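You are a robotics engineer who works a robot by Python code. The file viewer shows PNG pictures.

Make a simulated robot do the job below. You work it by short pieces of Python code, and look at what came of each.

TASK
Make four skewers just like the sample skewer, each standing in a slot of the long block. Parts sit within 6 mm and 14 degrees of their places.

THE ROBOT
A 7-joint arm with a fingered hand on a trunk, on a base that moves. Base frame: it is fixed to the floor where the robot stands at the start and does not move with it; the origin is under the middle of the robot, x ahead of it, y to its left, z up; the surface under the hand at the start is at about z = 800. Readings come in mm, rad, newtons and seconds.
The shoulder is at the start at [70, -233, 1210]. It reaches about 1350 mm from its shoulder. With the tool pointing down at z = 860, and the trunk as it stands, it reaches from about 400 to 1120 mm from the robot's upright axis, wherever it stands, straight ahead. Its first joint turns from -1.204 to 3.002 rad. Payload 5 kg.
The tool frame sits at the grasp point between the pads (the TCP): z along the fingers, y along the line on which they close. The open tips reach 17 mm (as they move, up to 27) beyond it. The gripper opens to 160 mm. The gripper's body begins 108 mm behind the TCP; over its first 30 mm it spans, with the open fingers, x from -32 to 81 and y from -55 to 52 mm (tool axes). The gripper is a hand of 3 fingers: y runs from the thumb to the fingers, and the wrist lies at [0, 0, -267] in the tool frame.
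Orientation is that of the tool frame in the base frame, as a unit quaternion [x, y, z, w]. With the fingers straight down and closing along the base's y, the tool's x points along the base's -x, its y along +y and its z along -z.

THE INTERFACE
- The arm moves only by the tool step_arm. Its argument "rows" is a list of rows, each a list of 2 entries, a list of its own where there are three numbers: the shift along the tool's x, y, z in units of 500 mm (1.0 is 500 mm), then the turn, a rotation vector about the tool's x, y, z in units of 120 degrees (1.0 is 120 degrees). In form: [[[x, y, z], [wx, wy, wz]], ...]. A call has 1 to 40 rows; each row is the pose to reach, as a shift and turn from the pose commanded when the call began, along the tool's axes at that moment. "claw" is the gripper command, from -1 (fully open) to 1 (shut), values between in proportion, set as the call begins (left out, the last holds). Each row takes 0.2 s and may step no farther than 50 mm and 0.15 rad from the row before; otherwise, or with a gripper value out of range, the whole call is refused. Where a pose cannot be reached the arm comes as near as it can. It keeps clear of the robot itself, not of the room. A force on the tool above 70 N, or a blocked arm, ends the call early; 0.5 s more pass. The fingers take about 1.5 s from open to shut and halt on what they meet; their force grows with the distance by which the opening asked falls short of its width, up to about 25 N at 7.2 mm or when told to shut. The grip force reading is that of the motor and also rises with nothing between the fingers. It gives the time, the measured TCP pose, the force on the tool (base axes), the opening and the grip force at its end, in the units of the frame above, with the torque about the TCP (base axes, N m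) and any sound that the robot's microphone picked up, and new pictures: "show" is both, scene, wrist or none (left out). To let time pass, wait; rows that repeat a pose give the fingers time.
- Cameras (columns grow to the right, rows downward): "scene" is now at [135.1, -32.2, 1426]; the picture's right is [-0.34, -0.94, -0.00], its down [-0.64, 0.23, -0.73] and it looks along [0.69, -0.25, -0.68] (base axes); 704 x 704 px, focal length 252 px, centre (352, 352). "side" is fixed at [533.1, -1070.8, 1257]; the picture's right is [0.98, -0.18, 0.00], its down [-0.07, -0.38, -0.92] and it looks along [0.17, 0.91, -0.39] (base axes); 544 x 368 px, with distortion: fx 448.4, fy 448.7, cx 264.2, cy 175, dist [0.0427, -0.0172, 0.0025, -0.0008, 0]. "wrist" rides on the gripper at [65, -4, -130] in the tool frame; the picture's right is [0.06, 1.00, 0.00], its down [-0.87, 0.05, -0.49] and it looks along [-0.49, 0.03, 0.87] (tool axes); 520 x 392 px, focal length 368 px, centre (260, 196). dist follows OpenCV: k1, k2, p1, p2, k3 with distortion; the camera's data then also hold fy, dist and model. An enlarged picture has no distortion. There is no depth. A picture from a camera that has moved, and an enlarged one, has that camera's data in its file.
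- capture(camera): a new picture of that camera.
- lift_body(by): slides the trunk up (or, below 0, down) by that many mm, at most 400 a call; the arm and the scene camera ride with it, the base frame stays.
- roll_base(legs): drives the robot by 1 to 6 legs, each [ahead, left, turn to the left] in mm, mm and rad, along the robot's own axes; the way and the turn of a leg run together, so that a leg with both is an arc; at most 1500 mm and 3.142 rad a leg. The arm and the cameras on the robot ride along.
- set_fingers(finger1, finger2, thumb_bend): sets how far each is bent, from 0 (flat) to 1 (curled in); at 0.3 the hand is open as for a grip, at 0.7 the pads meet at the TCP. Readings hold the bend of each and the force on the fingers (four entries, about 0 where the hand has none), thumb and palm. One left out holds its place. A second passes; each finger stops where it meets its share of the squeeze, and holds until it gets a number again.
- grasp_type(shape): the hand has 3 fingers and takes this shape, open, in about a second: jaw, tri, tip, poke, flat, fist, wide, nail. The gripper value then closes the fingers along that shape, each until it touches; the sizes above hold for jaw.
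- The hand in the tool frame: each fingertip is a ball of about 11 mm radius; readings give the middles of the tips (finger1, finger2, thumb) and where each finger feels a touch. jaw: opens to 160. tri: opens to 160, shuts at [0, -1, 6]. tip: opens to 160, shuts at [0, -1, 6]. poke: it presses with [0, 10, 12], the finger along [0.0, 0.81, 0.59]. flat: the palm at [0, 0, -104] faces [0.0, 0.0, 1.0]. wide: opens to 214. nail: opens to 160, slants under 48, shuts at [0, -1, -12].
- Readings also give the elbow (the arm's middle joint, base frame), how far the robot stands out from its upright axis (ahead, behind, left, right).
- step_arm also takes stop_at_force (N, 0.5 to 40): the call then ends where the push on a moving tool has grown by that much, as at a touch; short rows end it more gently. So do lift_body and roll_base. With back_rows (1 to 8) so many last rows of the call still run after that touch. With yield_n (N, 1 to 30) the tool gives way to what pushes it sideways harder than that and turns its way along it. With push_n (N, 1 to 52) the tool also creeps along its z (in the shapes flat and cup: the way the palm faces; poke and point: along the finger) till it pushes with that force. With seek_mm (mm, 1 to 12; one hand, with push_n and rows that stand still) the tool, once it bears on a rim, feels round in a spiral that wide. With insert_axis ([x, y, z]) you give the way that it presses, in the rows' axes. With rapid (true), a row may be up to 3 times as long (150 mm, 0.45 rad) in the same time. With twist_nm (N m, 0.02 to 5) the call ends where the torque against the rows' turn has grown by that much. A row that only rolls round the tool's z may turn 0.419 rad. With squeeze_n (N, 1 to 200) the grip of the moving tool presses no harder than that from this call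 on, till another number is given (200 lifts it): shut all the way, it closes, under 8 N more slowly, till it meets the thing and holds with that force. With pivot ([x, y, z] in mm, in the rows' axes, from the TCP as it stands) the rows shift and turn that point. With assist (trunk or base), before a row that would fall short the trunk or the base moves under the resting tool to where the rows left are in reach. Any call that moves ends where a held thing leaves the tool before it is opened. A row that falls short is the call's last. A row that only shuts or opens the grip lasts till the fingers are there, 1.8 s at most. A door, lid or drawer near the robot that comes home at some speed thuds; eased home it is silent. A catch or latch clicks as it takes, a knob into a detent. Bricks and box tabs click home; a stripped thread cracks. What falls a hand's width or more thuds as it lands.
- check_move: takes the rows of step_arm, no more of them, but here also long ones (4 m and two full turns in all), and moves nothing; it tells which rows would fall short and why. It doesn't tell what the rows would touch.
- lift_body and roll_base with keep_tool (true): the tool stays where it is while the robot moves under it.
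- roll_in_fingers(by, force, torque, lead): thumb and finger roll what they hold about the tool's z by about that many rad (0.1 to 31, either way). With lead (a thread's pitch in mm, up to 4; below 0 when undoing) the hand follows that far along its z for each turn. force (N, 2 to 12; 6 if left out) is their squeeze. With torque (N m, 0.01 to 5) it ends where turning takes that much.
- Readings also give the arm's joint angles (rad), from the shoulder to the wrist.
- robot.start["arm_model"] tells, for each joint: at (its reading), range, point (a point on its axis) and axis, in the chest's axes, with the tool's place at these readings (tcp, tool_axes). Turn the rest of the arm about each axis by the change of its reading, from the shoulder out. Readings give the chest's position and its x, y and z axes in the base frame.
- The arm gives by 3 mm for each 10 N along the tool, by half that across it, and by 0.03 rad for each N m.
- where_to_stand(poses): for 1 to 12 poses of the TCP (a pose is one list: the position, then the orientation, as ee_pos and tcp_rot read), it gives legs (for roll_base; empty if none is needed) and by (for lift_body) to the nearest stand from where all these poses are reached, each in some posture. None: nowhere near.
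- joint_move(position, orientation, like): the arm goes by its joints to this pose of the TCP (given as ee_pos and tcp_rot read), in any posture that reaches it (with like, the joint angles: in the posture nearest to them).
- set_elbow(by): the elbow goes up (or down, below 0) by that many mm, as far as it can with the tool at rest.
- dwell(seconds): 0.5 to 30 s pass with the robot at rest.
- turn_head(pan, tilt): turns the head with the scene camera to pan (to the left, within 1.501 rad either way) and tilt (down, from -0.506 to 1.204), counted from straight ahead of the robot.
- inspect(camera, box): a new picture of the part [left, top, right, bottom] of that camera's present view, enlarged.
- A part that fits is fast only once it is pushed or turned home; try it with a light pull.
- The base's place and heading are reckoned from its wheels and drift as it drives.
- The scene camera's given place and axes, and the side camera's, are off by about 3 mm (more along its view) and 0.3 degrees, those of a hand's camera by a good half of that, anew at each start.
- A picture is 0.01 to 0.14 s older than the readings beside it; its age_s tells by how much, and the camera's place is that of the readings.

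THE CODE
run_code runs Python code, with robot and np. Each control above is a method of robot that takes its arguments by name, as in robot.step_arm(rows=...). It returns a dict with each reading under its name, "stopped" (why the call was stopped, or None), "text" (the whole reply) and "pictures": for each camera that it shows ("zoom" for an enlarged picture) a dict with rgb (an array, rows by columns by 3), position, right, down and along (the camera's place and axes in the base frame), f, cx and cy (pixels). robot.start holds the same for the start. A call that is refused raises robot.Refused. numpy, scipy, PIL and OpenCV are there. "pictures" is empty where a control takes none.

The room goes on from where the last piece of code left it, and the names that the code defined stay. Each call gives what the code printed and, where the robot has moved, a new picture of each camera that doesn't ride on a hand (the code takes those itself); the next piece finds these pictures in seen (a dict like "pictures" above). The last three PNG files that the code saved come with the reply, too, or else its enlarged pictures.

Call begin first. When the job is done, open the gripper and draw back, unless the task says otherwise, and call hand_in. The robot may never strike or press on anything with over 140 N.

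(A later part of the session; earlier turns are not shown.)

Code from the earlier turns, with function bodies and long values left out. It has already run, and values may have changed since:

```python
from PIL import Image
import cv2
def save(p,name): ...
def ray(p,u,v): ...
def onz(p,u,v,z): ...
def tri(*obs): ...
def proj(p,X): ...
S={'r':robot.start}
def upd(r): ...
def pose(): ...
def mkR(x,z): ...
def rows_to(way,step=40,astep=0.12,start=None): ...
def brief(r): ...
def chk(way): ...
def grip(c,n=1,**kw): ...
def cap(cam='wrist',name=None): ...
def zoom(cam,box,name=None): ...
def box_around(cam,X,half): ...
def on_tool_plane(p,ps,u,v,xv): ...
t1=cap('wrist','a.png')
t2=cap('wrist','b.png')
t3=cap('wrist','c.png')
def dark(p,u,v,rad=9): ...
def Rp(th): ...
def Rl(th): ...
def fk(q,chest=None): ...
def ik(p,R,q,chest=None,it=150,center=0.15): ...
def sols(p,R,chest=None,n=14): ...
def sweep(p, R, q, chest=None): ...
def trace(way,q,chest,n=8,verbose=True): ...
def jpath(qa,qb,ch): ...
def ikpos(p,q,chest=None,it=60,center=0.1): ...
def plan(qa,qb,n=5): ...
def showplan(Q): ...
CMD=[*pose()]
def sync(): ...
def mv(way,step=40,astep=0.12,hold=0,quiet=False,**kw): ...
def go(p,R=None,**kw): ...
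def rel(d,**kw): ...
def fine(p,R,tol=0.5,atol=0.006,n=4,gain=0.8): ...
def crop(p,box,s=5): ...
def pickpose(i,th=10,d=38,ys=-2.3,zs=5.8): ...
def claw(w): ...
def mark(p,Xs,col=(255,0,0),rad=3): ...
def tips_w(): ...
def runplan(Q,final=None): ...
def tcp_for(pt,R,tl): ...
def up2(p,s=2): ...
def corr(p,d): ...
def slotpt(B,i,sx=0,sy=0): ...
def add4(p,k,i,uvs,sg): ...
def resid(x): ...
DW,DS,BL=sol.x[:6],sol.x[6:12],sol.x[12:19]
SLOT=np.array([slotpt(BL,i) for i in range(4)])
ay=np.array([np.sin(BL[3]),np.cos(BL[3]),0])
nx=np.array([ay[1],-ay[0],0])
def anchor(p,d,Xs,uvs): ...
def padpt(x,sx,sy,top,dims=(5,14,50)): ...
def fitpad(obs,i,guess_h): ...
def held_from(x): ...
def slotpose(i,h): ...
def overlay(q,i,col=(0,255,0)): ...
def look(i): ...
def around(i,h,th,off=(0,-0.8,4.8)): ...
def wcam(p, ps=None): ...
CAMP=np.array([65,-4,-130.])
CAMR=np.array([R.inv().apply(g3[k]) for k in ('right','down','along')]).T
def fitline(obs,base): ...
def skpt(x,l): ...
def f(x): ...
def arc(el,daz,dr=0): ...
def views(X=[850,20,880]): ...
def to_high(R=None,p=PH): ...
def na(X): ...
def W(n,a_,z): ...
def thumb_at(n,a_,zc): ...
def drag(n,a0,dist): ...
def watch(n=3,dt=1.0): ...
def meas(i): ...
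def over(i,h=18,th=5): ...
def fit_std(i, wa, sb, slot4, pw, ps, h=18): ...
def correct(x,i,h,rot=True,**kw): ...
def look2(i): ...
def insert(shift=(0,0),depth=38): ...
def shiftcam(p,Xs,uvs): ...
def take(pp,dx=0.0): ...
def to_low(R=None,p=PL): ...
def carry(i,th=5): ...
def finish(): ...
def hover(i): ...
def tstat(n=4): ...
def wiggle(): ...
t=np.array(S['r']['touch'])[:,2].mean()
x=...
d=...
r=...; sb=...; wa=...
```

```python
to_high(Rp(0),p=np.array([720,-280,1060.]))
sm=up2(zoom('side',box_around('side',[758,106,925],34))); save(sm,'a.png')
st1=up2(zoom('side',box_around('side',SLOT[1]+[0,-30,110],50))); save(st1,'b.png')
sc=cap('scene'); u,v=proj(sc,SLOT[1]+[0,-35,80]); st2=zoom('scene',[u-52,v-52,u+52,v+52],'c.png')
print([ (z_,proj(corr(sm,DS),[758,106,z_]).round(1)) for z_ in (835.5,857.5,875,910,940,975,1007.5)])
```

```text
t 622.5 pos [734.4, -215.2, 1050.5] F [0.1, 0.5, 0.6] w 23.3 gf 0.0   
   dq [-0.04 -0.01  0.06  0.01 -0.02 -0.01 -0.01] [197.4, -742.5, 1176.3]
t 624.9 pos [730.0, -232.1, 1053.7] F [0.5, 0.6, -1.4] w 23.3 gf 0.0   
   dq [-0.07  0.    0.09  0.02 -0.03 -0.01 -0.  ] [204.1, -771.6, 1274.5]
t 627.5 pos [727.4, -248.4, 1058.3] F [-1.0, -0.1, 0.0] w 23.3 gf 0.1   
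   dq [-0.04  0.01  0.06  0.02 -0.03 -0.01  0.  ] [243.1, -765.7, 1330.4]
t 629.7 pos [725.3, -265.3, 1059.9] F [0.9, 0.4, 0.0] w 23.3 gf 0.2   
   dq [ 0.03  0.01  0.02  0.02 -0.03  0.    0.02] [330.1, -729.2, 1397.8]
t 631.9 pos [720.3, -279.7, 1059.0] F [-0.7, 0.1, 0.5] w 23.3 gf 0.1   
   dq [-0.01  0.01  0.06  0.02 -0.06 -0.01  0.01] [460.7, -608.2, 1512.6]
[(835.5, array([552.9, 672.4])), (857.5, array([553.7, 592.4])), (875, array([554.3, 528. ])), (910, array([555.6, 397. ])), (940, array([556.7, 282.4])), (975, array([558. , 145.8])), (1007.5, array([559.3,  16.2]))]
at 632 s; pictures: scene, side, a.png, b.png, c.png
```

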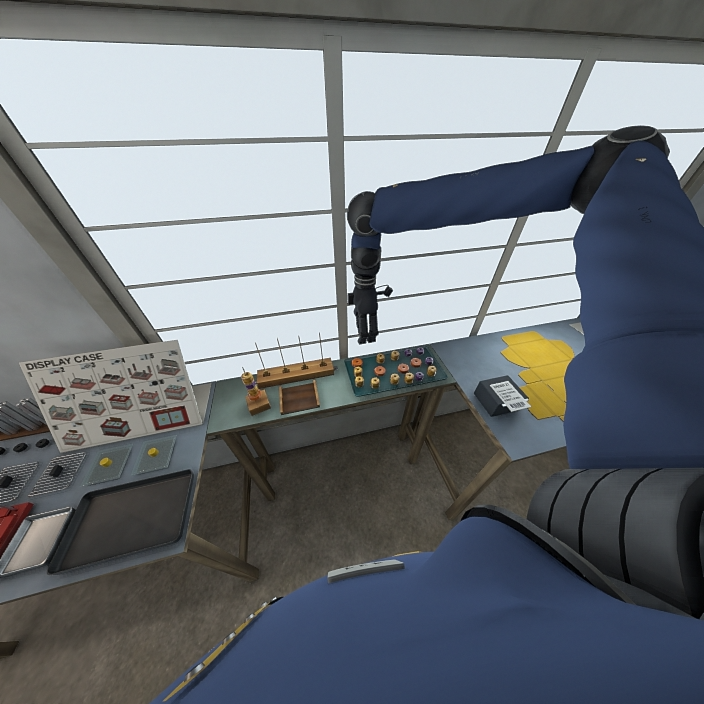

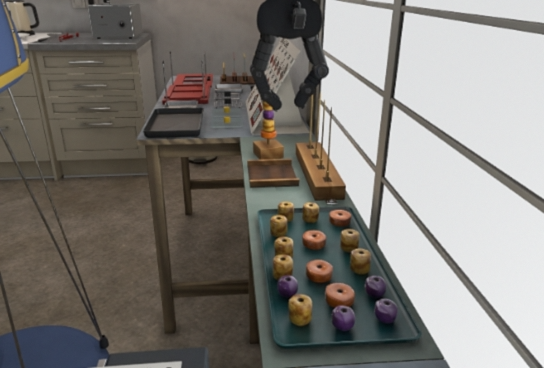

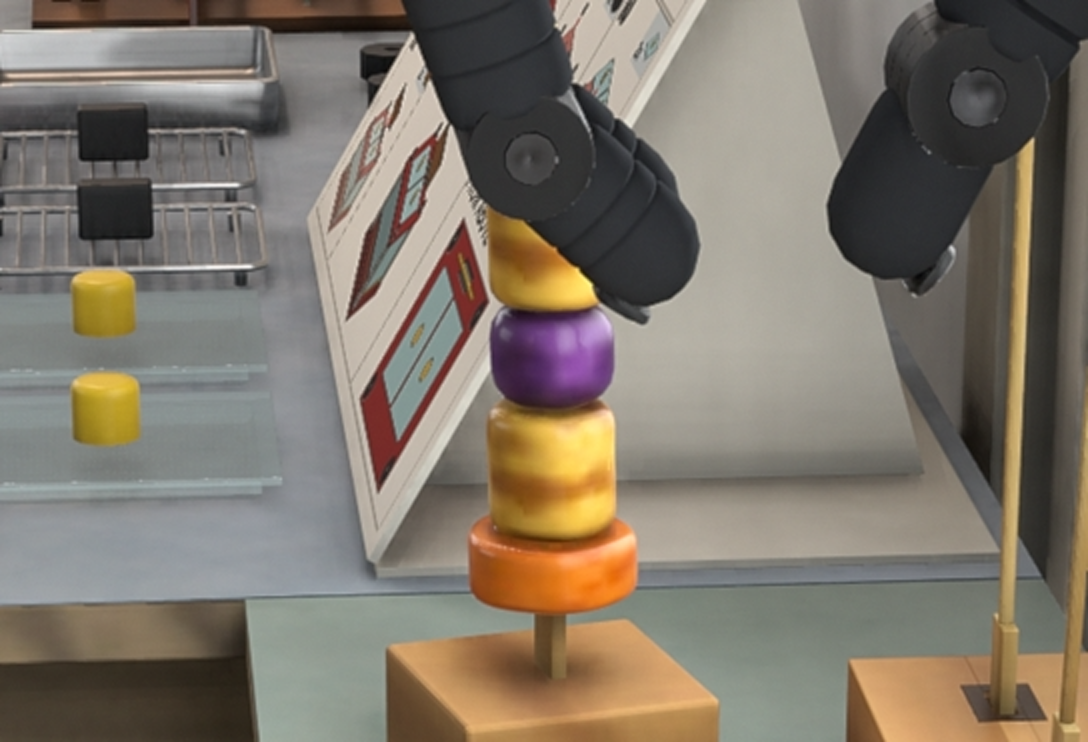

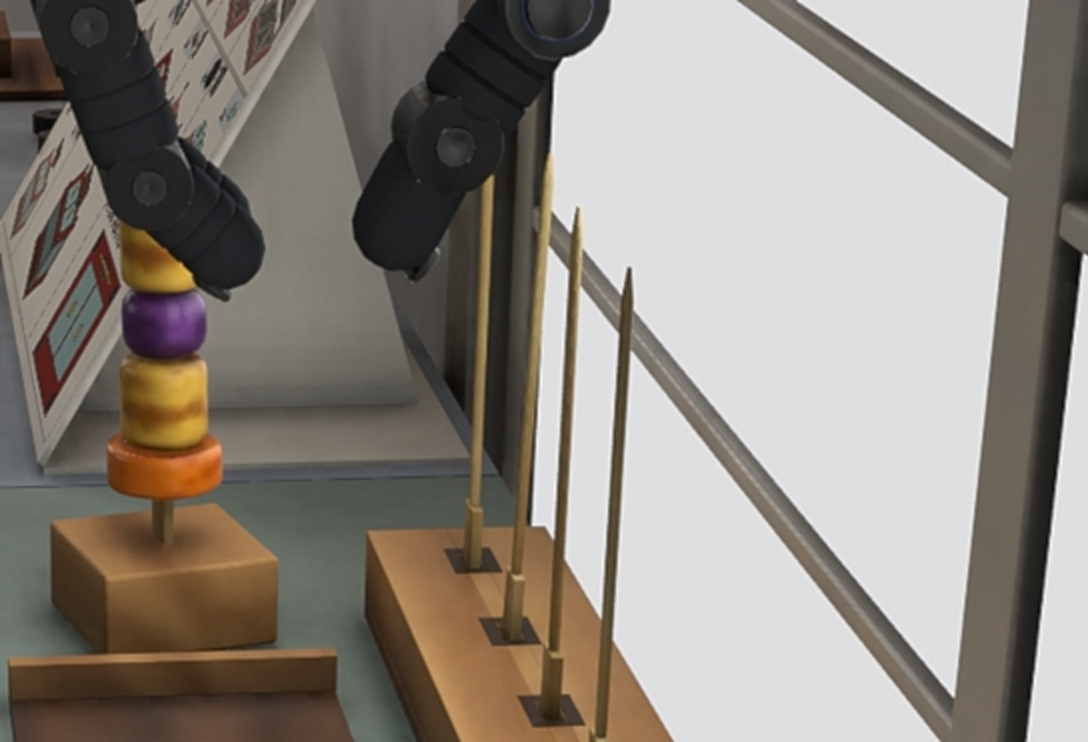

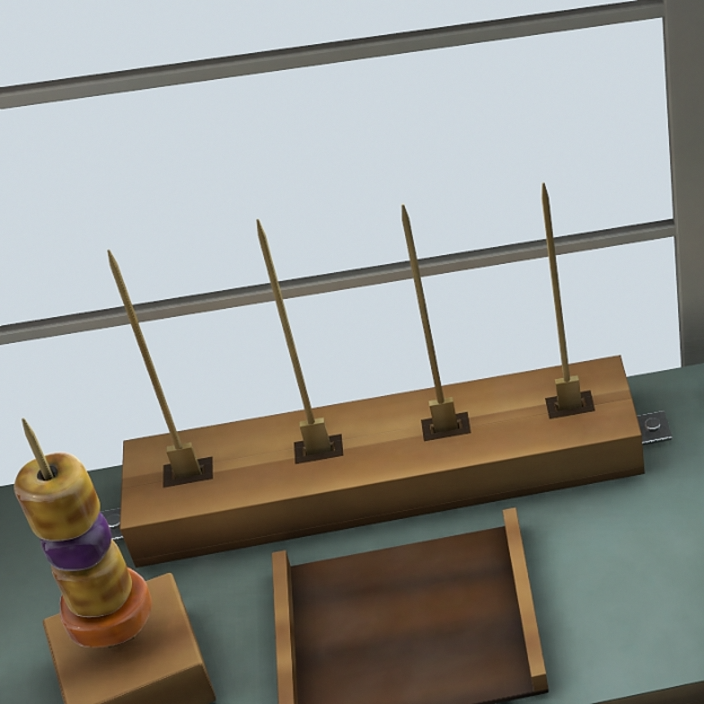

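```python
qh_=shiftcam(st2,SLOT,[(188,471),(319,448.5),(446,426),(570.5,404)]); print([proj(qh_,X) for X in SLOT])
qs=corr(st1,DS)
for i,(a_,b_) in enumerate([((109.5,250),None),((258.5,219),(550,153)),((404,205),(579,206)),((544.5,182),(630,266))]):
    if b_: X,e=tri((qh_,*a_),(qs,*b_)); print(i,na(X),e,na(onz(qh_,*a_,1007.5)))
    else: print(i,na(onz(qh_,*a_,1007.5)))
DIM={'O':(21.7,18),'Y':(16.5,34),'P':(16,27)}; ZT=802
PARTS={}
for k,l in obs_parts.items() if 'obs_parts' in globals() else []: pass
ob={'P1':[(t1,135,60)],'P2':[(t1,233,48)],'Y1':[(t1,320,84)],'O1':[(t1,221,123)],'P3':[(t1,140,137)],'P4':[(t1,320,160)],
'Y2':[(t1,153,216),(t2,178,38)],'O2':[(t1,243,199),(t2,291,27)],'Y3':[(t1,317,215),(t2,391,39)],
'Y4':[(t1,161,277),(t2,184,137)],'O3':[(t1,229,284),(t2,266,160),(t3,161,22)],'Y5':[(t1,299,267),(t2,358,125)],
'Y6':[(t1,290,329),(t2,339,220),(t3,250,98)],'O4':[(t1,163,336),(t2,183,236),(t3,77,129)],'Y7':[(t1,218,359),(t2,248,263),(t3,150,157)],'Y8':[(t1,265,366),(t2,303,272),(t3,218,170)]}
for k,l in ob.items():
    PARTS[k]=np.mean([onz(corr(p,DW*0.6),*dark(p,u,v),ZT+DIM[k[0]][1]-0.7) for p,u,v in l],0)
    print(k,PARTS[k],na(PARTS[k]))
for uv in [(128,153),(283,194),(305,30),(22,30)]: print('tray',na(onz(corr(t3,DW*0.6),*uv,810)))
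for uv in [(150,270),(352,280),(430,30)]: print('tray',na(onz(corr(t2,DW*0.6),*uv,810)))
for uv in [(385,15),(90,10)]: print('tray',na(onz(corr(t1,DW*0.6),*uv,810)))
```

```text
[array([187.19, 472.7 ]), array([318.6 , 448.73]), array([446.55, 425.4 ]), array([571.16, 402.67])]
0 [  -0.7   -0.9 1007.5]
1 [   5.   -75.5 1007.4] [0.3, 0.3] [   5.4  -75.5 1007.5]
2 [  -1.  -150.1 1007. ] [0.3, 0.3] [  -2.1 -150.1 1007.5]
3 [  -1.2 -224.7 1007.3] [0.0, 0.0] [  -1.5 -224.6 1007.5]
P1 [ 800.44 -588.61  828.3 ] [  -6.6 -656.9  828.3]
P2 [ 734.73 -592.85  828.3 ] [ -71.6 -667.3  828.3]
Y1 [ 677.08 -569.31  835.3 ] [-131.2 -649.3  835.3]
O1 [ 747.57 -538.73  819.3 ] [ -63.9 -612.2  819.3]
P3 [ 807.86 -532.88  828.3 ] [  -4.5 -600.7  828.3]
P4 [ 672.48 -509.05  828.3 ] [-141.5 -589.7  828.3]
Y2 [ 808.82 -468.13  835.3 ] [  -9.6 -536.2  835.3]
O2 [ 735.45 -471.79  819.3 ] [ -82.3 -546.7  819.3]
Y3 [ 674.03 -463.82  835.3 ] [-144.2 -544.5  835.3]
Y4 [ 813.78 -402.    835.3 ] [ -10.8 -469.9  835.3]
O3 [ 754.98 -374.83  819.3 ] [ -71.9 -448.3  819.3]
Y5 [ 688.67 -408.04  835.3 ] [-134.8 -487.6  835.3]
Y6 [ 696.38 -326.8   835.3 ] [-134.7 -406.   835.3]
O4 [ 830.42 -302.01  819.3 ] [  -3.6 -368.8  819.3]
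Y7 [ 773.14 -284.04  835.3 ] [ -62.3 -356.2  835.3]
Y8 [ 723.04 -272.22  835.3 ] [-113.3 -349.2  835.3]
tray [ -34.9 -347.9  810. ]
tray [-165.7 -317.9  810. ]
tray [-168.5 -449.4  810. ]
tray [  28.8 -436.5  810. ]
tray [  33.3 -319.9  810. ]
tray [-167.3 -320.9  810. ]
tray [-178.1 -550.5  810. ]
tray [-173.6 -692.5  810. ]
tray [  26.2 -683.7  810. ]
at 632 s; pictures: none, as the robot has not moved
```

```python
WS=[8,16,30,45,60]
def hand_spheres(w):
    I=lambda v: np.interp(w,WS,v); out=[]
    def chain(x,pts,rad):
        for (a_,ra),(b_,rb) in zip(zip(pts[:-1],rad[:-1]),zip(pts[1:],rad[1:])):
            for t in np.linspace(0,1,6): out.append([x,a_[0]+(b_[0]-a_[0])*t,a_[1]+(b_[1]-a_[1])*t,ra+(rb-ra)*t])
    for x in (15,-15):
        chain(x,[(37,-112),(I([51,53,57,62,65]),-56),(I([34,38,44,50,56]),-14.5),(w/2+10.5,6.5)],[14,15,13.5,11.3]); out.append([x,w/2+13,17.5,3.3])
    chain(0,[(-40,-107),(-I([54,57,62,66,68]),-56),(-I([28,32,37,44,49]),-20),(-(w/2+12),4.7)],[15,17,14,11.3]); out.append([0,-(w/2+16),15.7,3.3]); out.append([0,-(w/2+21),8,3.3])
    for y in (-25,0,25):
        for z in (-135,): out.append([0,y,z,35])
    out+= [[65,-4,-130,20],[-38,-12,-130,17],[-38,-12,-155,17],[0,0,-200,45],[0,0,-267,52]]
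    return np.array(out)
def Rb(beta):
    b=np.radians(beta); return mkR(-nx*np.cos(b)-ay*np.sin(b),[0,0,-1])
GH={'O':15.2,'Y':22,'P':15.5}   # ball centre height over the part's bottom
OPEN={'O':50,'Y':40,'P':40}; YC={'O':1.2,'Y':1.6,'P':1.6}
def grasp_pose(k,beta,X=None):
    X=PARTS[k] if X is None else X; R=Rb(beta)
    return np.array([X[0],X[1],ZT+GH[k[0]]])-R.apply([0,YC[k[0]],5.7]),R
def cyl_dist(C,rad,X,r,z0,z1):
    dr=np.hypot(C[:,0]-X[0],C[:,1]-X[1])-r; dz=np.maximum(C[:,2]-z1,z0-C[:,2])
    return (np.where((dr>0)&(dz>0),np.hypot(dr,dz),np.maximum(dr,dz))-rad).min()
def clearance(k,beta,left):
    p,R=grasp_pose(k,beta); H=hand_spheres(OPEN[k[0]]); C=p+R.apply(H[:,:3]); rad=H[:,3]
    d=[cyl_dist(C,rad,PARTS[j],DIM[j[0]][0],0,ZT+DIM[j[0]][1]) for j in left if j!=k]+[30]
    n=(C-SLOT[0])@nx; a_=(C-SLOT[0])@ay
    edge=np.min([n+170,32-n,a_+690,-319-a_],0)-8     # distance inside the rim
    dz=C[:,2]-813
    d.append((np.where((edge>0)&(dz>0),np.hypot(edge,dz),np.maximum(edge,dz))-rad).min()+2)
    d.append((80-n-rad).min()); d.append((np.hypot(np.maximum(68-n,0),np.maximum(np.abs(a_+332)-22,0))-rad).min())
    d.append(cyl_dist(C,rad,SLOT[3],25,0,1010))
    return min(d)
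BETAS=np.arange(-60,181,5)
def best(k,left):
    c=np.array([clearance(k,b,left) for b in BETAS]); cs=np.minimum(c,14)-0.015*np.abs(BETAS-40); j=cs.argmax(); return BETAS[j],c[j]
left=list(PARTS)
for k in left: print(k,best(k,left))
ORDER=[]
for col in 'OYPY':
    for s_ in range(4):
        cand=[(best(k,left),k) for k in left if k[0]==col]
        (b,c),k=max(cand,key=lambda t:t[0][1]); ORDER.append((k,int(b),round(float(c),1))); left.remove(k)
print(ORDER)
```

```text
P1 (np.int64(50), np.float64(-2.7917338204250184))
P2 (np.int64(-10), np.float64(-6.800000000000001))
Y1 (np.int64(-45), np.float64(2.986079558463878))
O1 (np.int64(70), np.float64(3.855146001120959))
P3 (np.int64(45), np.float64(-2.682953792785108))
P4 (np.int64(-50), np.float64(-6.800000000000001))
Y2 (np.int64(135), np.float64(5.743121056218147))
O2 (np.int64(-25), np.float64(12.340020228421071))
Y3 (np.int64(40), np.float64(-2.0999999999999543))
Y4 (np.int64(130), np.float64(4.793758116535411))
O3 (np.int64(-5), np.float64(13.313079626483603))
Y5 (np.int64(20), np.float64(1.0530432515153452))
Y6 (np.int64(25), np.float64(-0.9080867841426707))
O4 (np.int64(150), np.float64(0.6732018859484192))
Y7 (np.int64(140), np.float64(-0.20744647350316825))
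Y8 (np.int64(40), np.float64(-2.0999999999999543))
[('O3', -5, 13.3), ('O2', -25, 12.3), ('O1', 30, 5.7), ('O4', 150, 0.7), ('Y4', 35, 10.3), ('Y2', 35, 9.4), ('Y1', -45, 3.0), ('Y5', 20, 1.1), ('P3', 30, 2.8), ('P2', 75, -1.2), ('P1', 50, -2.8), ('P4', -50, -6.8), ('Y3', -15, 5.6), ('Y7', 140, -0.2), ('Y8', 100, 6.8), ('Y6', -15, 12.8)]
at 632 s; pictures: none, as the robot has not moved
```

```python
r=grip(claw(50),n=3,squeeze_n=10)
p,R=grasp_pose('O3',-5); go([p[0],p[1],950],R); r=go(p+[0,0,45],R,step=20,hold=1); print(r['fingertips'],r['width'])
wv=cap('wrist'); im=mark(up2(wv),[PARTS[k] for k in PARTS],rad=5); Image.fromarray(im).save('a.png')
zt=up2(zoom('side',[262,270,430,368])); save(zt,'b.png')
```

```text
t 633.0 pos [719.8, -279.4, 1059.5] F [-1.2, -0.1, -0.2] w 49.8 gf 0.0   
t 636.4 pos [753.9, -376.3, 950.3] F [0.2, -0.7, 0.5] w 49.7 gf 0.1   
t 638.1 pos [754.2, -375.9, 868.3] F [0.8, 0.0, 0.0] w 49.7 gf 0.0   
[[14.5, 36.4, 6.1], [-15.1, 35.0, 6.0], [0.7, -37.8, 5.2]] 49.7
at 638 s; pictures: scene, side, a.png, b.png
```

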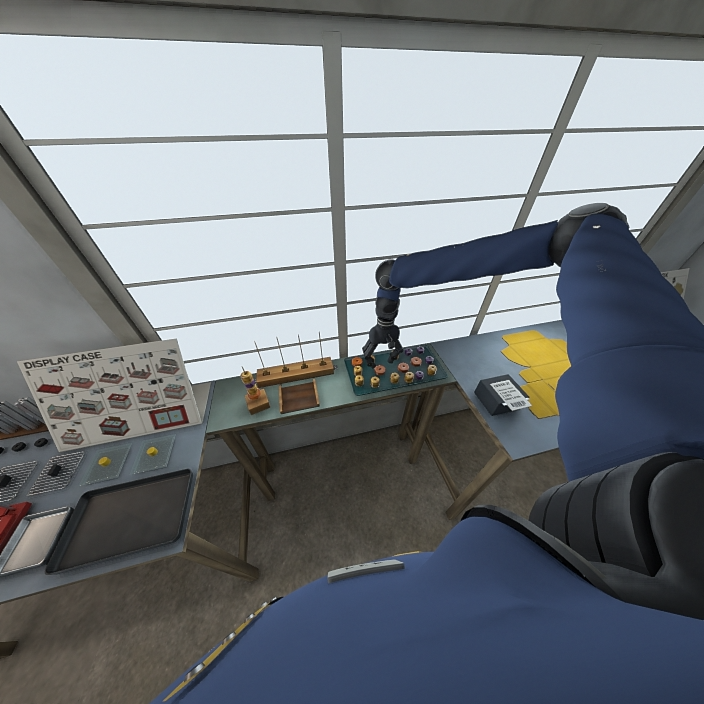

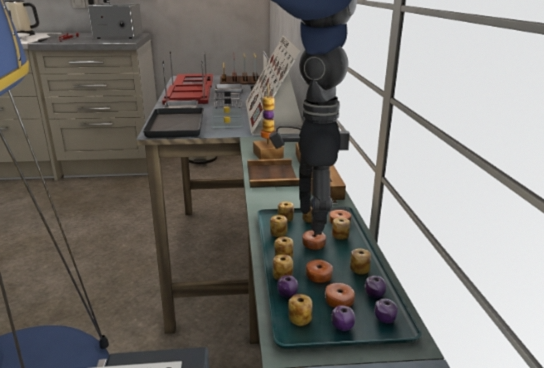

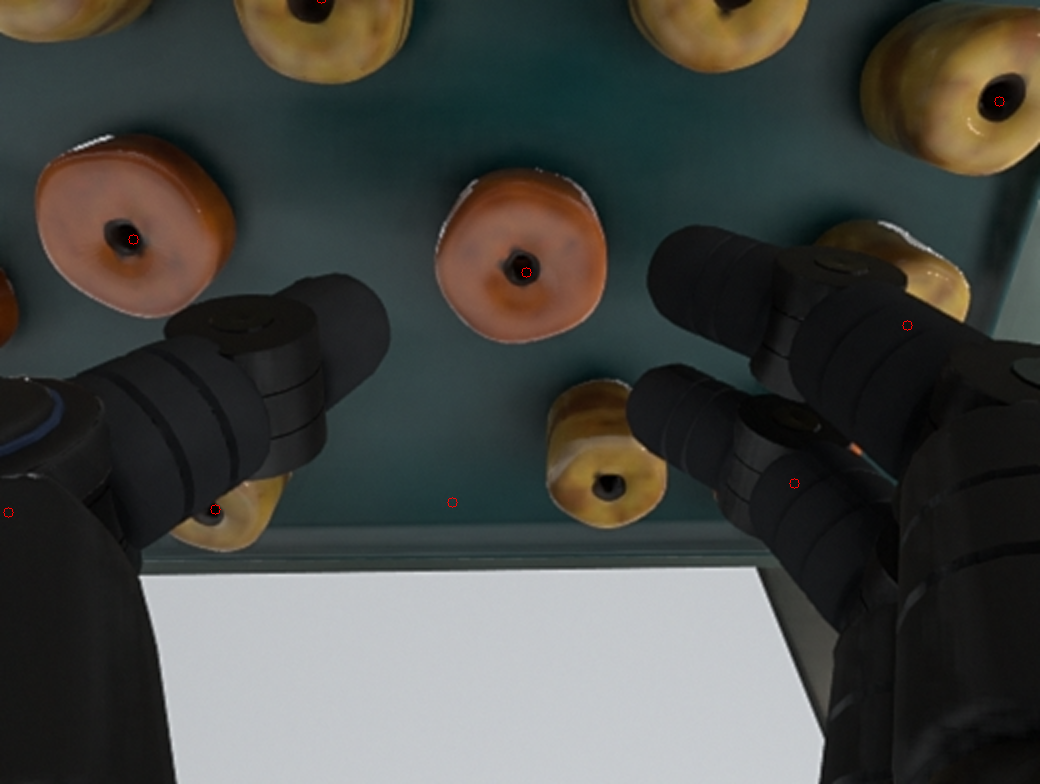

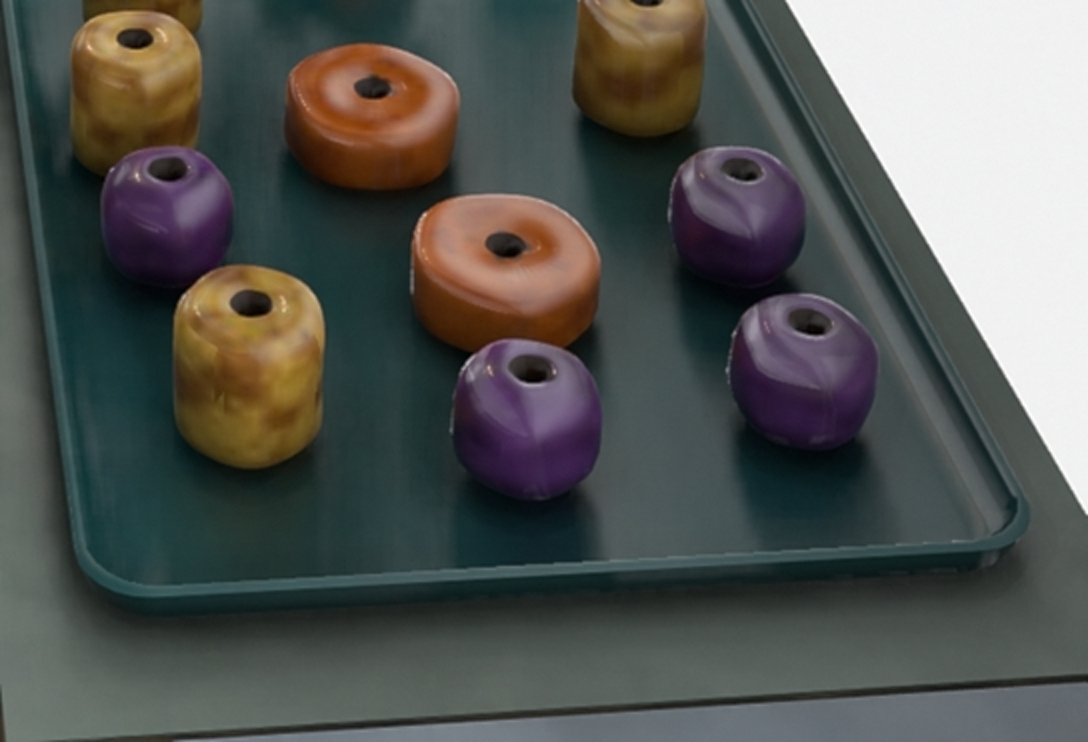

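```python
def findhole(p,k,X=None,rad=7):
    X=PARTS[k] if X is None else X; q=corr(p,DW*0.6); u,v=proj(q,X); u2,v2=dark(p,u-.5,v-.5,rad)
    return onz(q,u2,v2,X[2]),(u2,v2)
X4=onz(corr(wv,DW*0.6),*dark(wv,304,243.5),835.3); print('Y4 was',na(PARTS['Y4']),'now',na(X4)); PARTS['Y4']=X4
for k in ('O3','O2','Y8'): print(k,findhole(wv,k)[0]-PARTS[k])
def clearance(k,beta,left):
    p,R=grasp_pose(k,beta); H=hand_spheres(OPEN[k[0]]); C=p+R.apply(H[:,:3]); rad=H[:,3]
    d=[cyl_dist(C,rad,PARTS[j],DIM[j[0]][0],0,ZT+DIM[j[0]][1]) for j in left if j!=k]+[30]
    n=(C-SLOT[0])@nx; a_=(C-SLOT[0])@ay
    edge=np.min([n+171,32-n,a_+690,-319-a_],0)-5; dz=C[:,2]-809.5
    d.append((np.where((edge>0)&(dz>0),np.hypot(edge,dz),np.maximum(edge,dz))-rad).min()+2)
    d.append((80-n-rad).min()); d.append((np.hypot(np.maximum(68-n,0),np.maximum(np.abs(a_+332)-22,0))-rad).min())
    d.append(cyl_dist(C,rad,SLOT[3],25,0,1010))
    return min(d)
LEFT=list(PARTS)
print(best('O3',LEFT),clearance('O3',-5,LEFT))
X,_=findhole(wv,'O3'); P,R=pose(); Pc=wv['position']-R.apply(CAMP); print(P,Pc,CMD[0])
p,R=grasp_pose('O3',-5,X); d=p-Pc; d[2]=0
r=go([CMD[0][0]+d[0],CMD[0][1]+d[1],p[2]+8],R,step=10)
r=go([CMD[0][0],CMD[0][1],p[2]-5],R,step=2,stop_at_force=2); print(r.get('touch'))
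cap('wrist','a.png');
```

```text
Y4 was [ -10.8 -469.9  835.3] now [ -14.7 -425.   835.3]
O3 [-0.1   0.39  0.  ]
O2 [0.25 0.35 0.  ]
Y8 [-0.26 -0.14  0.  ]
(np.int64(175), np.float64(14.139275841022409)) 12.634119501479045
[ 754.2 -375.9  868.3] [ 754.34 -376.54  868.47] [ 754.77 -376.01  867.9 ]
t 639.5 pos [755.6, -374.2, 831.4] F [-1.3, 0.3, -0.4] w 49.7 gf 0.1   
t 641.2 pos [755.5, -374.3, 824.0] F [-0.4, -0.6, -0.4] w 49.8 gf 0.2 STOP: stopped in row 6: the force on the tool changed by as much as was asked; the commanded pose now lies on the row's line, as far along as the tool got 
None
at 641 s; pictures: scene, side, a.png
```

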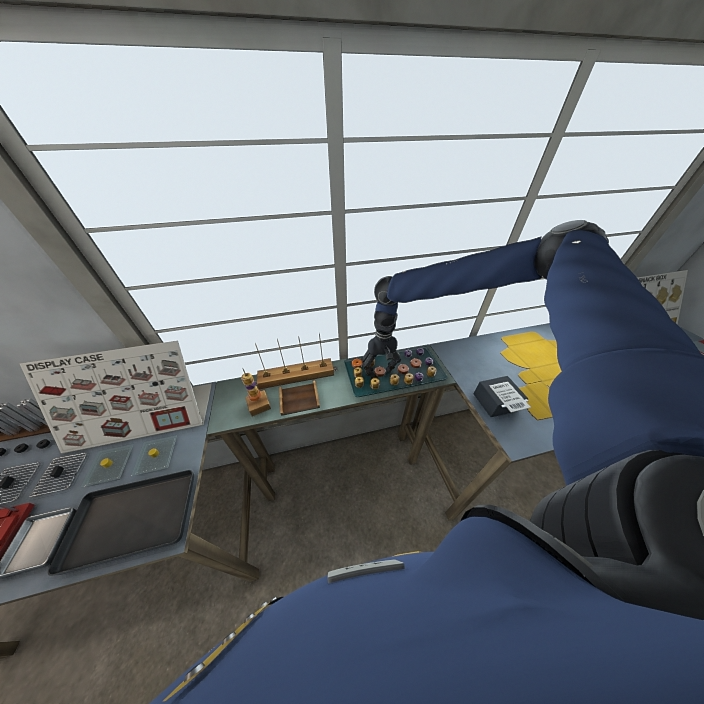

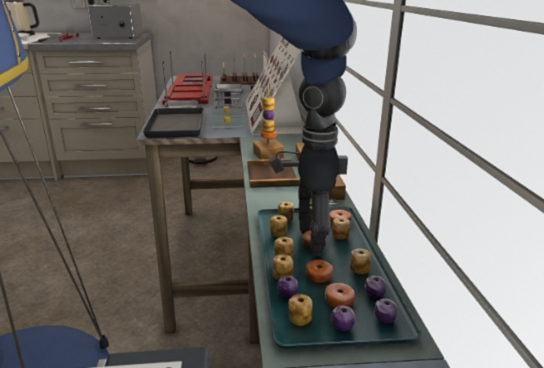

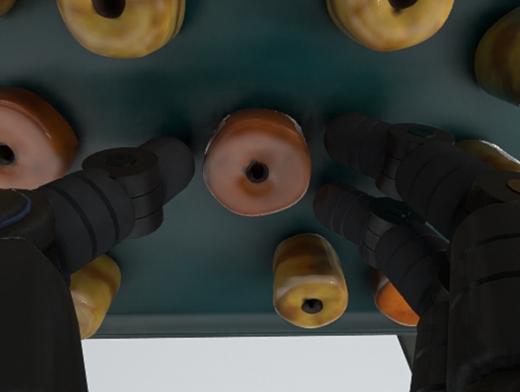

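```python
r=grip(1,n=4,squeeze_n=10); print(r.get('touch'),r['fingertips'],r['finger forces'])
r=rel([0,0,14],step=5,hold=1); print(r.get('touch'),r['finger forces'])
wv=zoom('wrist',[170,80,350,240],'a.png')
zoom('side',box_around('side',pose()[0],31),'b.png');
```

```text
t 643.0 pos [753.6, -374.4, 822.2] F [0.6, -0.3, 0.9] w 34.5 gf 9.8   
[[10.8, 21.2, 6.3], [-10.2, 20.7, 6.5], [-0.7, -18.7, 5.8]] [[15.0, 27.9, 5.4], [-14.8, 27.5, 6.2], [0.3, -28.0, 6.0]] [4.6, 3.6, 0.0, 0.0, 8.8, 0.1]
t 644.0 pos [753.5, -374.5, 836.3] F [0.9, -0.1, 0.0] w 34.3 gf 10.1   
[[11.4, 20.4, 6.7], [-9.4, 21.0, 6.1], [0.2, -18.2, 5.5]] [4.2, 3.6, 0.1, 0.0, 8.4, 0.0]
at 644 s; pictures: scene, side, a.png, b.png
```

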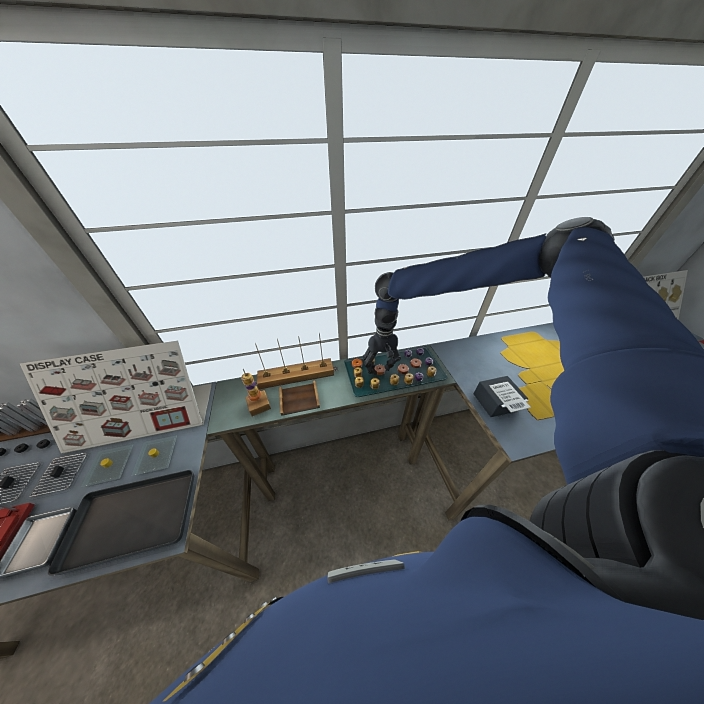

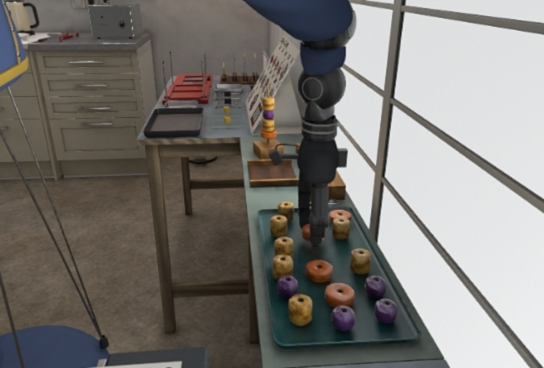

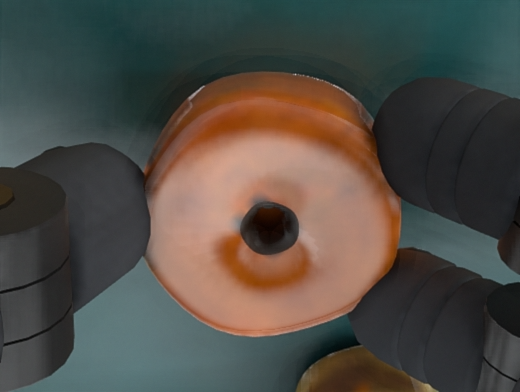

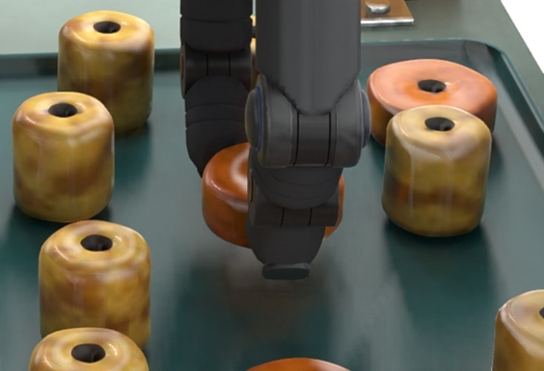

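```python
def circ(T):
    T=np.array(T)[:,:2]; A=np.c_[2*T,np.ones(3)]; s=np.linalg.solve(A,(T**2).sum(1)); return s[:2],np.sqrt(s[2]+s[0]**2+s[1]**2)
print(circ(S['r']['touch']))
def camtool(p):
    q=dict(p); q['position']=CAMP.copy(); q['right'],q['down'],q['along']=CAMR.T; return q
for g in (0,0.6,1): print(g,onz(corr(camtool(wv),DW*g),270,228,2.0))
TIP=[W(-0.7,-0.9,1007.5),W(5,-75.5,1007.5),W(-1,-150.1,1007.5),W(-1.2,-224.7,1007.5)]
Rt=Rb(40)
HOLE=np.array([0.3,2.5,19.7])
def thread_pose(i,h): return TIP[i]+[0,0,h]-Rt.apply(HOLE)
p=thread_pose(3,22)
r=mv([([CMD[0][0],CMD[0][1],900],None),([770,-300,1050],Rt),([p[0],p[1],1052],Rt),(p,Rt)],step=30,hold=1); print(r.get('touch'),p)
def look3(i):
    X=TIP[i]; sa=zoom('side',box_around('side',X+[0,0,8],31))
    sc=cap('scene'); u,v=proj(sc,X+[0,0,-70]); h=zoom('scene',[u-45,v-45,u+45,v+45])
    return sa,h
sa,h=look3(3)
P,R=pose(); Hh=P+R.apply(HOLE)
Image.fromarray(mark(up2(corr(sa,DS)),[TIP[3],Hh],rad=4)).save('a.png'); save(h,'b.png'); print([proj(h,X) for X in (SLOT[3],SLOT[2],TIP[3],Hh)])
```

```text
(array([0.48, 2.64]), np.float64(20.84574268425858))
0 [1.14 1.64 2.  ]
0.6 [0.59 2.9  2.  ]
1 [0.22 3.73 2.  ]
t 647.8 pos [848.0, -160.7, 1047.8] F [0.3, 0.2, -0.2] w 34.5 gf 9.7   
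[[10.4, 20.8, 5.7], [-10.2, 20.7, 5.3], [-0.2, -17.6, 6.2]] [ 847.98 -160.68 1049.2 ]
[array([373.12, 491.1 ]), array([229.33, 517.31]), array([342.77, 236.74]), array([338.58, 201.57])]
at 648 s; pictures: scene, side, a.png, b.png
```

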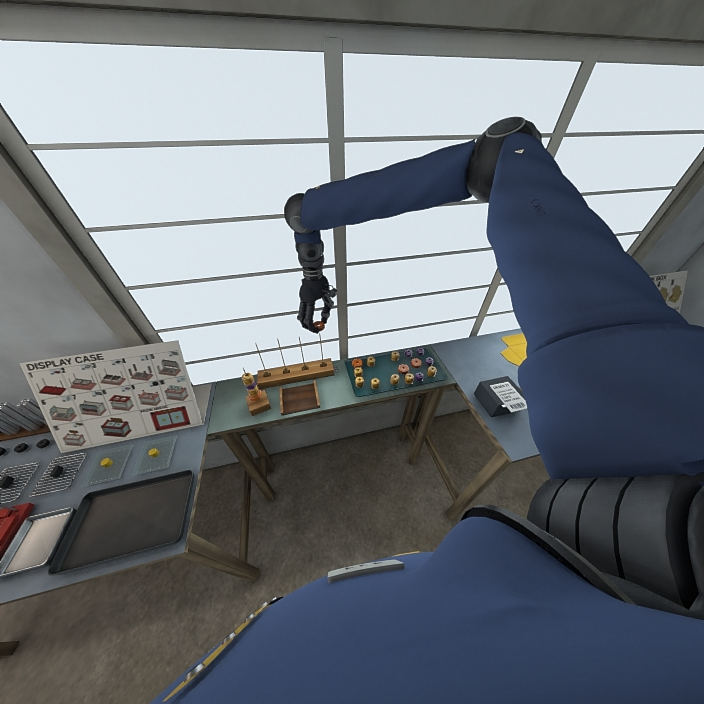

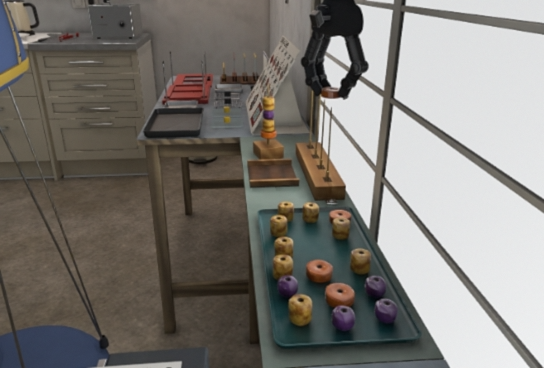

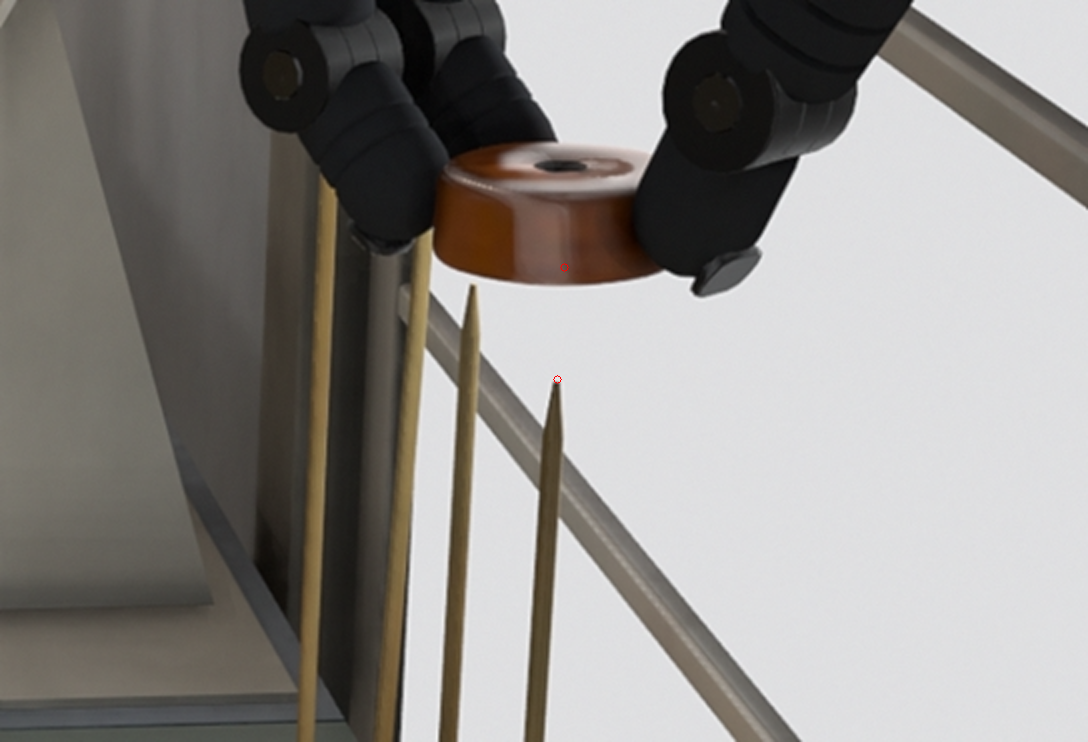

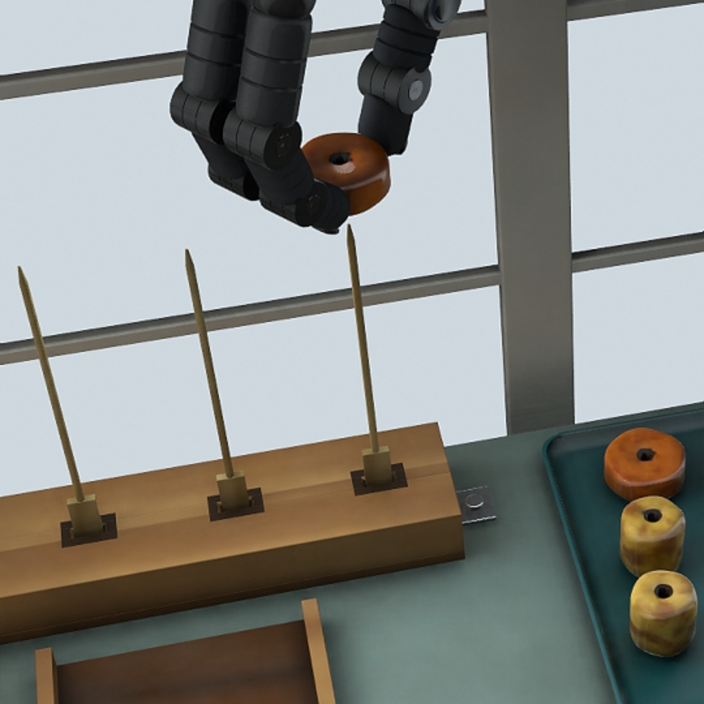

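```python
from scipy import ndimage as ndi
def scorr(h):
    q=dict(h); q['cx']=h['cx']+0.0039*h['f']; q['cy']=h['cy']-0.0064*h['f']; return q
def det_hole(q,X):
    u,v=proj(q,X); s=q['f']/np.linalg.norm(X-q['position'])   # px per mm
    d=X-q['position']; se=abs(d[2])/np.linalg.norm(d)
    im=q['rgb'].astype(float); g=im.max(2); H,Wd=g.shape
    R_=int(14*s); u0,v0=int(u)-R_,int(v)-R_; sub=g[max(v0,0):v0+2*R_+1,max(u0,0):u0+2*R_+1]; u0=max(u0,0); v0=max(v0,0)
    yy,xx=np.mgrid[-int(8*s):int(8*s)+1,-int(8*s):int(8*s)+1]
    e=np.hypot(xx/s,yy/(s*se)); inner=(e<3.9).astype(float); outer=((e>5.3)&(e<7.5)).astype(float)
    L=np.log(sub+12); sc_=ndi.correlate(L,outer/outer.sum()-inner/inner.sum(),mode='nearest')
    Y,Xx=np.mgrid[0:sub.shape[0],0:sub.shape[1]]; sc_[np.hypot(Xx+u0+.5-u,Y+v0+.5-v)>6.5*s]=-9
    j=np.unravel_index(sc_.argmax(),sc_.shape); m=sc_>sc_.max()*0.9
    return np.array([Xx[m].mean()+u0+.5,Y[m].mean()+v0+.5]),sc_.max()
def det_tip(q,X):
    u,v=proj(q,X); s=q['f']/np.linalg.norm(X-q['position']); im=q['rgb'].astype(float)
    tan=(im[...,0]-im[...,2])/(im[...,0]+im[...,2]+20); 
    a_=proj(q,X-[0,0,20])-[u,v]; slope=a_[0]/a_[1]
    us=[];vs=[]
    for vv in range(int(v+a_[1]*0.45),int(v+a_[1]*1.05)):
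        uc=u+slope*(vv+.5-v); lo,hi=int(uc-9*s),int(uc+9*s)+1
        row=tan[vv,lo:hi]; lab,n=ndi.label(row>0.13)
        if n==0: continue
        c=[(abs(np.mean(np.where(lab==k)[0])+lo+.5-uc),k) for k in range(1,n+1) if 1.5*s<(lab==k).sum()<7*s]
        if not c: continue
        k=min(c)[1]; us.append(np.mean(np.where(lab==k)[0])+lo+.5-uc)
    if len(us)<4: return None
    return np.array([u+np.median(us),v])
def align(i,top,show=True):
    X=TIP[i]; sa=corr(zoom('side',box_around('side',X+[0,0,8],31)),DS)
    sc=cap('scene'); u,v=proj(sc,X+[0,0,15]); h=scorr(zoom('scene',[u-30,v-30,u+30,v+30]))
    P,R=pose(); Hh=P+R.apply(top); A=[];b=[];bt=[];ims=[];ok=True
    for q in (sa,h):
        hd,scv=det_hole(q,Hh); td=det_tip(q,X)
        if td is None or scv<0.25: ok=False
        if td is None: td=proj(q,X)
        J=[(proj(q,Hh+e)-proj(q,Hh))[0] for e in (np.array([1.,0,0]),np.array([0,1.,0]))]
        A.append(J); b.append((hd-proj(q,Hh))[0]-(td-proj(q,X))[0]); bt.append((td-proj(q,X))[0])
        im=np.ascontiguousarray(q['rgb']).astype(np.uint8).copy()
        for pt in (hd,td): cv2.circle(im,(int(pt[0]),int(pt[1])),2,(0,255,0),-1)
        c=(proj(q,X)+proj(q,Hh))/2; c0=np.clip([int(c[0])-110,int(c[1])-110],0,[im.shape[1]-220,im.shape[0]-220]); ims.append(im[c0[1]:c0[1]+220,c0[0]:c0[0]+220]); print('  score %.2f'%scv,end='')
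    err=np.linalg.solve(A,b)+(Hh-X)[:2]; print('  hole-tip',err,'tip shift',np.linalg.solve(A,bt),ok)
    LOG.append(np.hstack(ims))
    return err,ok
LOG=[]
def flush():
    if LOG:
        L=LOG[-8:]; L=L+[np.zeros_like(L[0])]*(len(L)%2) if len(L)>1 else L
        Image.fromarray(np.vstack([np.hstack(L[k:k+2]) for k in range(0,len(L),2)])).save('a.png'); LOG.clear()
err,ok=align(3,np.array([0.4,2.6,2.0])); flush()
```

```text
score 0.99  score 1.40  hole-tip [-1.28  1.14] tip shift [0.07 0.8 ] True
at 648 s; pictures: a.png
```

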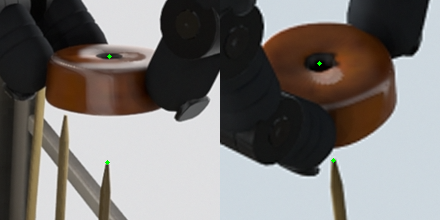

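```python
LEFT.remove('O3')
rel([1.28,-1.14,-10])
print(align(3,[0.4,2.6,2.0])); flush()
```

```text
t 648.5 pos [848.9, -161.4, 1038.8] F [-1.1, -0.1, 0.0] w 34.5 gf 9.9   
  score 1.05  score 1.45  hole-tip [-0.08  1.03] tip shift [0.07 0.89] True
(array([-0.08,  1.03]), True)
at 648 s; pictures: scene, side, a.png
```

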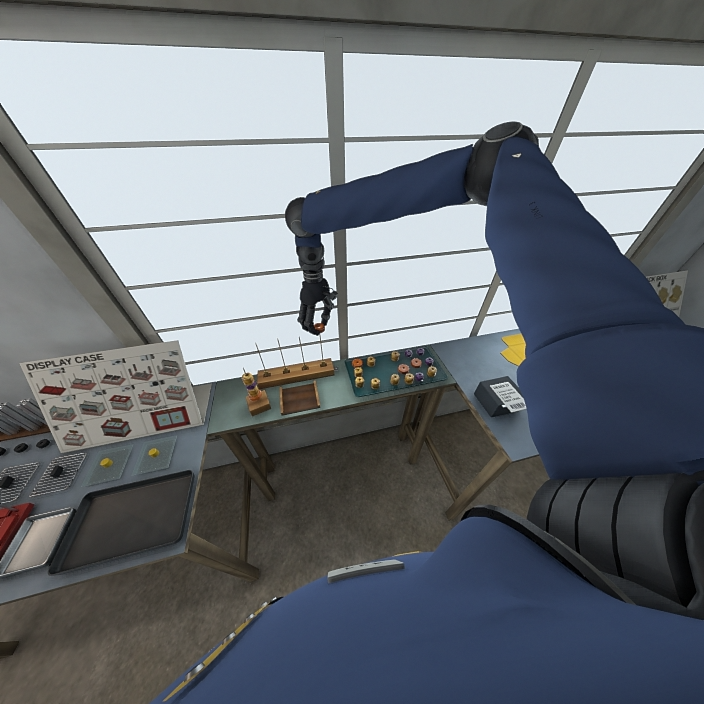

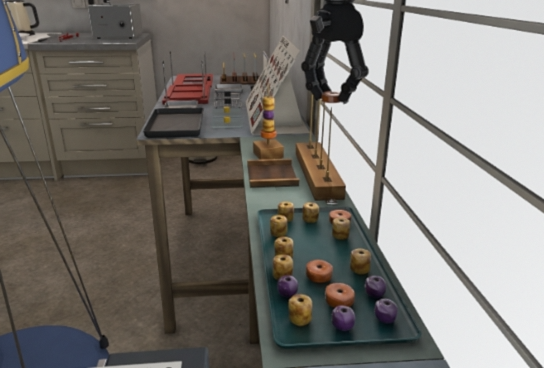

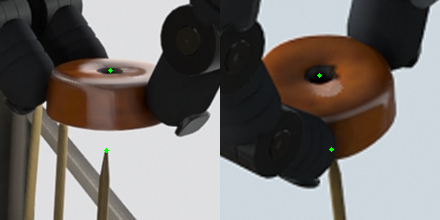

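```python
rel([0,-0.6,0],quiet=True)
r=rel([0,0,-40],step=4,stop_at_force=2)
zoom('side',box_around('side',TIP[3],45),'a.png');
```

```text
t 651.6 pos [849.6, -163.3, 997.3] F [0.8, -0.6, -0.3] w 33.2 gf 10.4
at 652 s; pictures: scene, side, a.png
```

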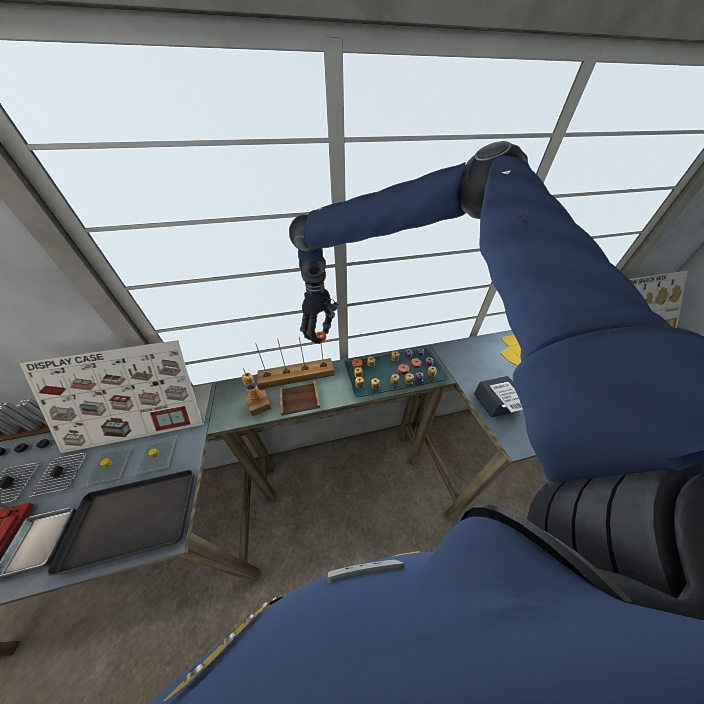

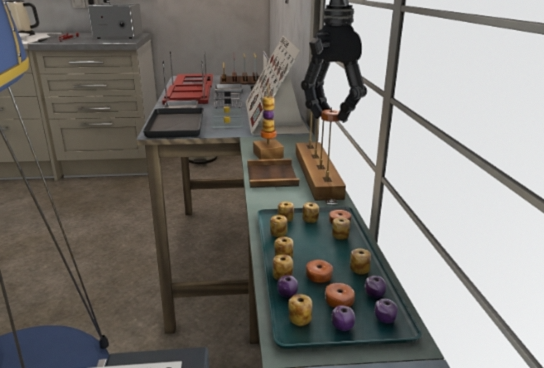

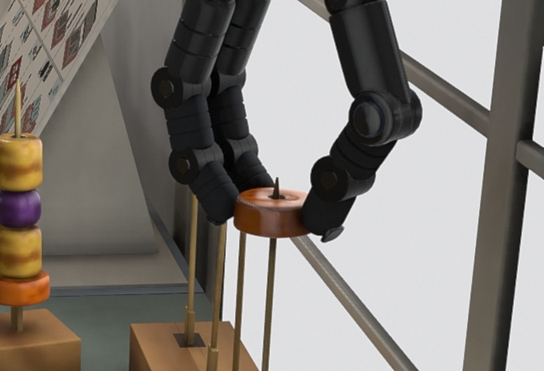

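```python
r=go([CMD[0][0],CMD[0][1],930],None,step=8,stop_at_force=3)
zoom('side',box_around('side',TIP[3]-[0,0,50],65),'a.png'); cap('wrist','b.png');
```

```text
t 654.8 pos [849.5, -163.3, 929.4] F [0.6, -0.1, 0.2] w 33.2 gf 9.4
at 655 s; pictures: scene, side, a.png, b.png
```

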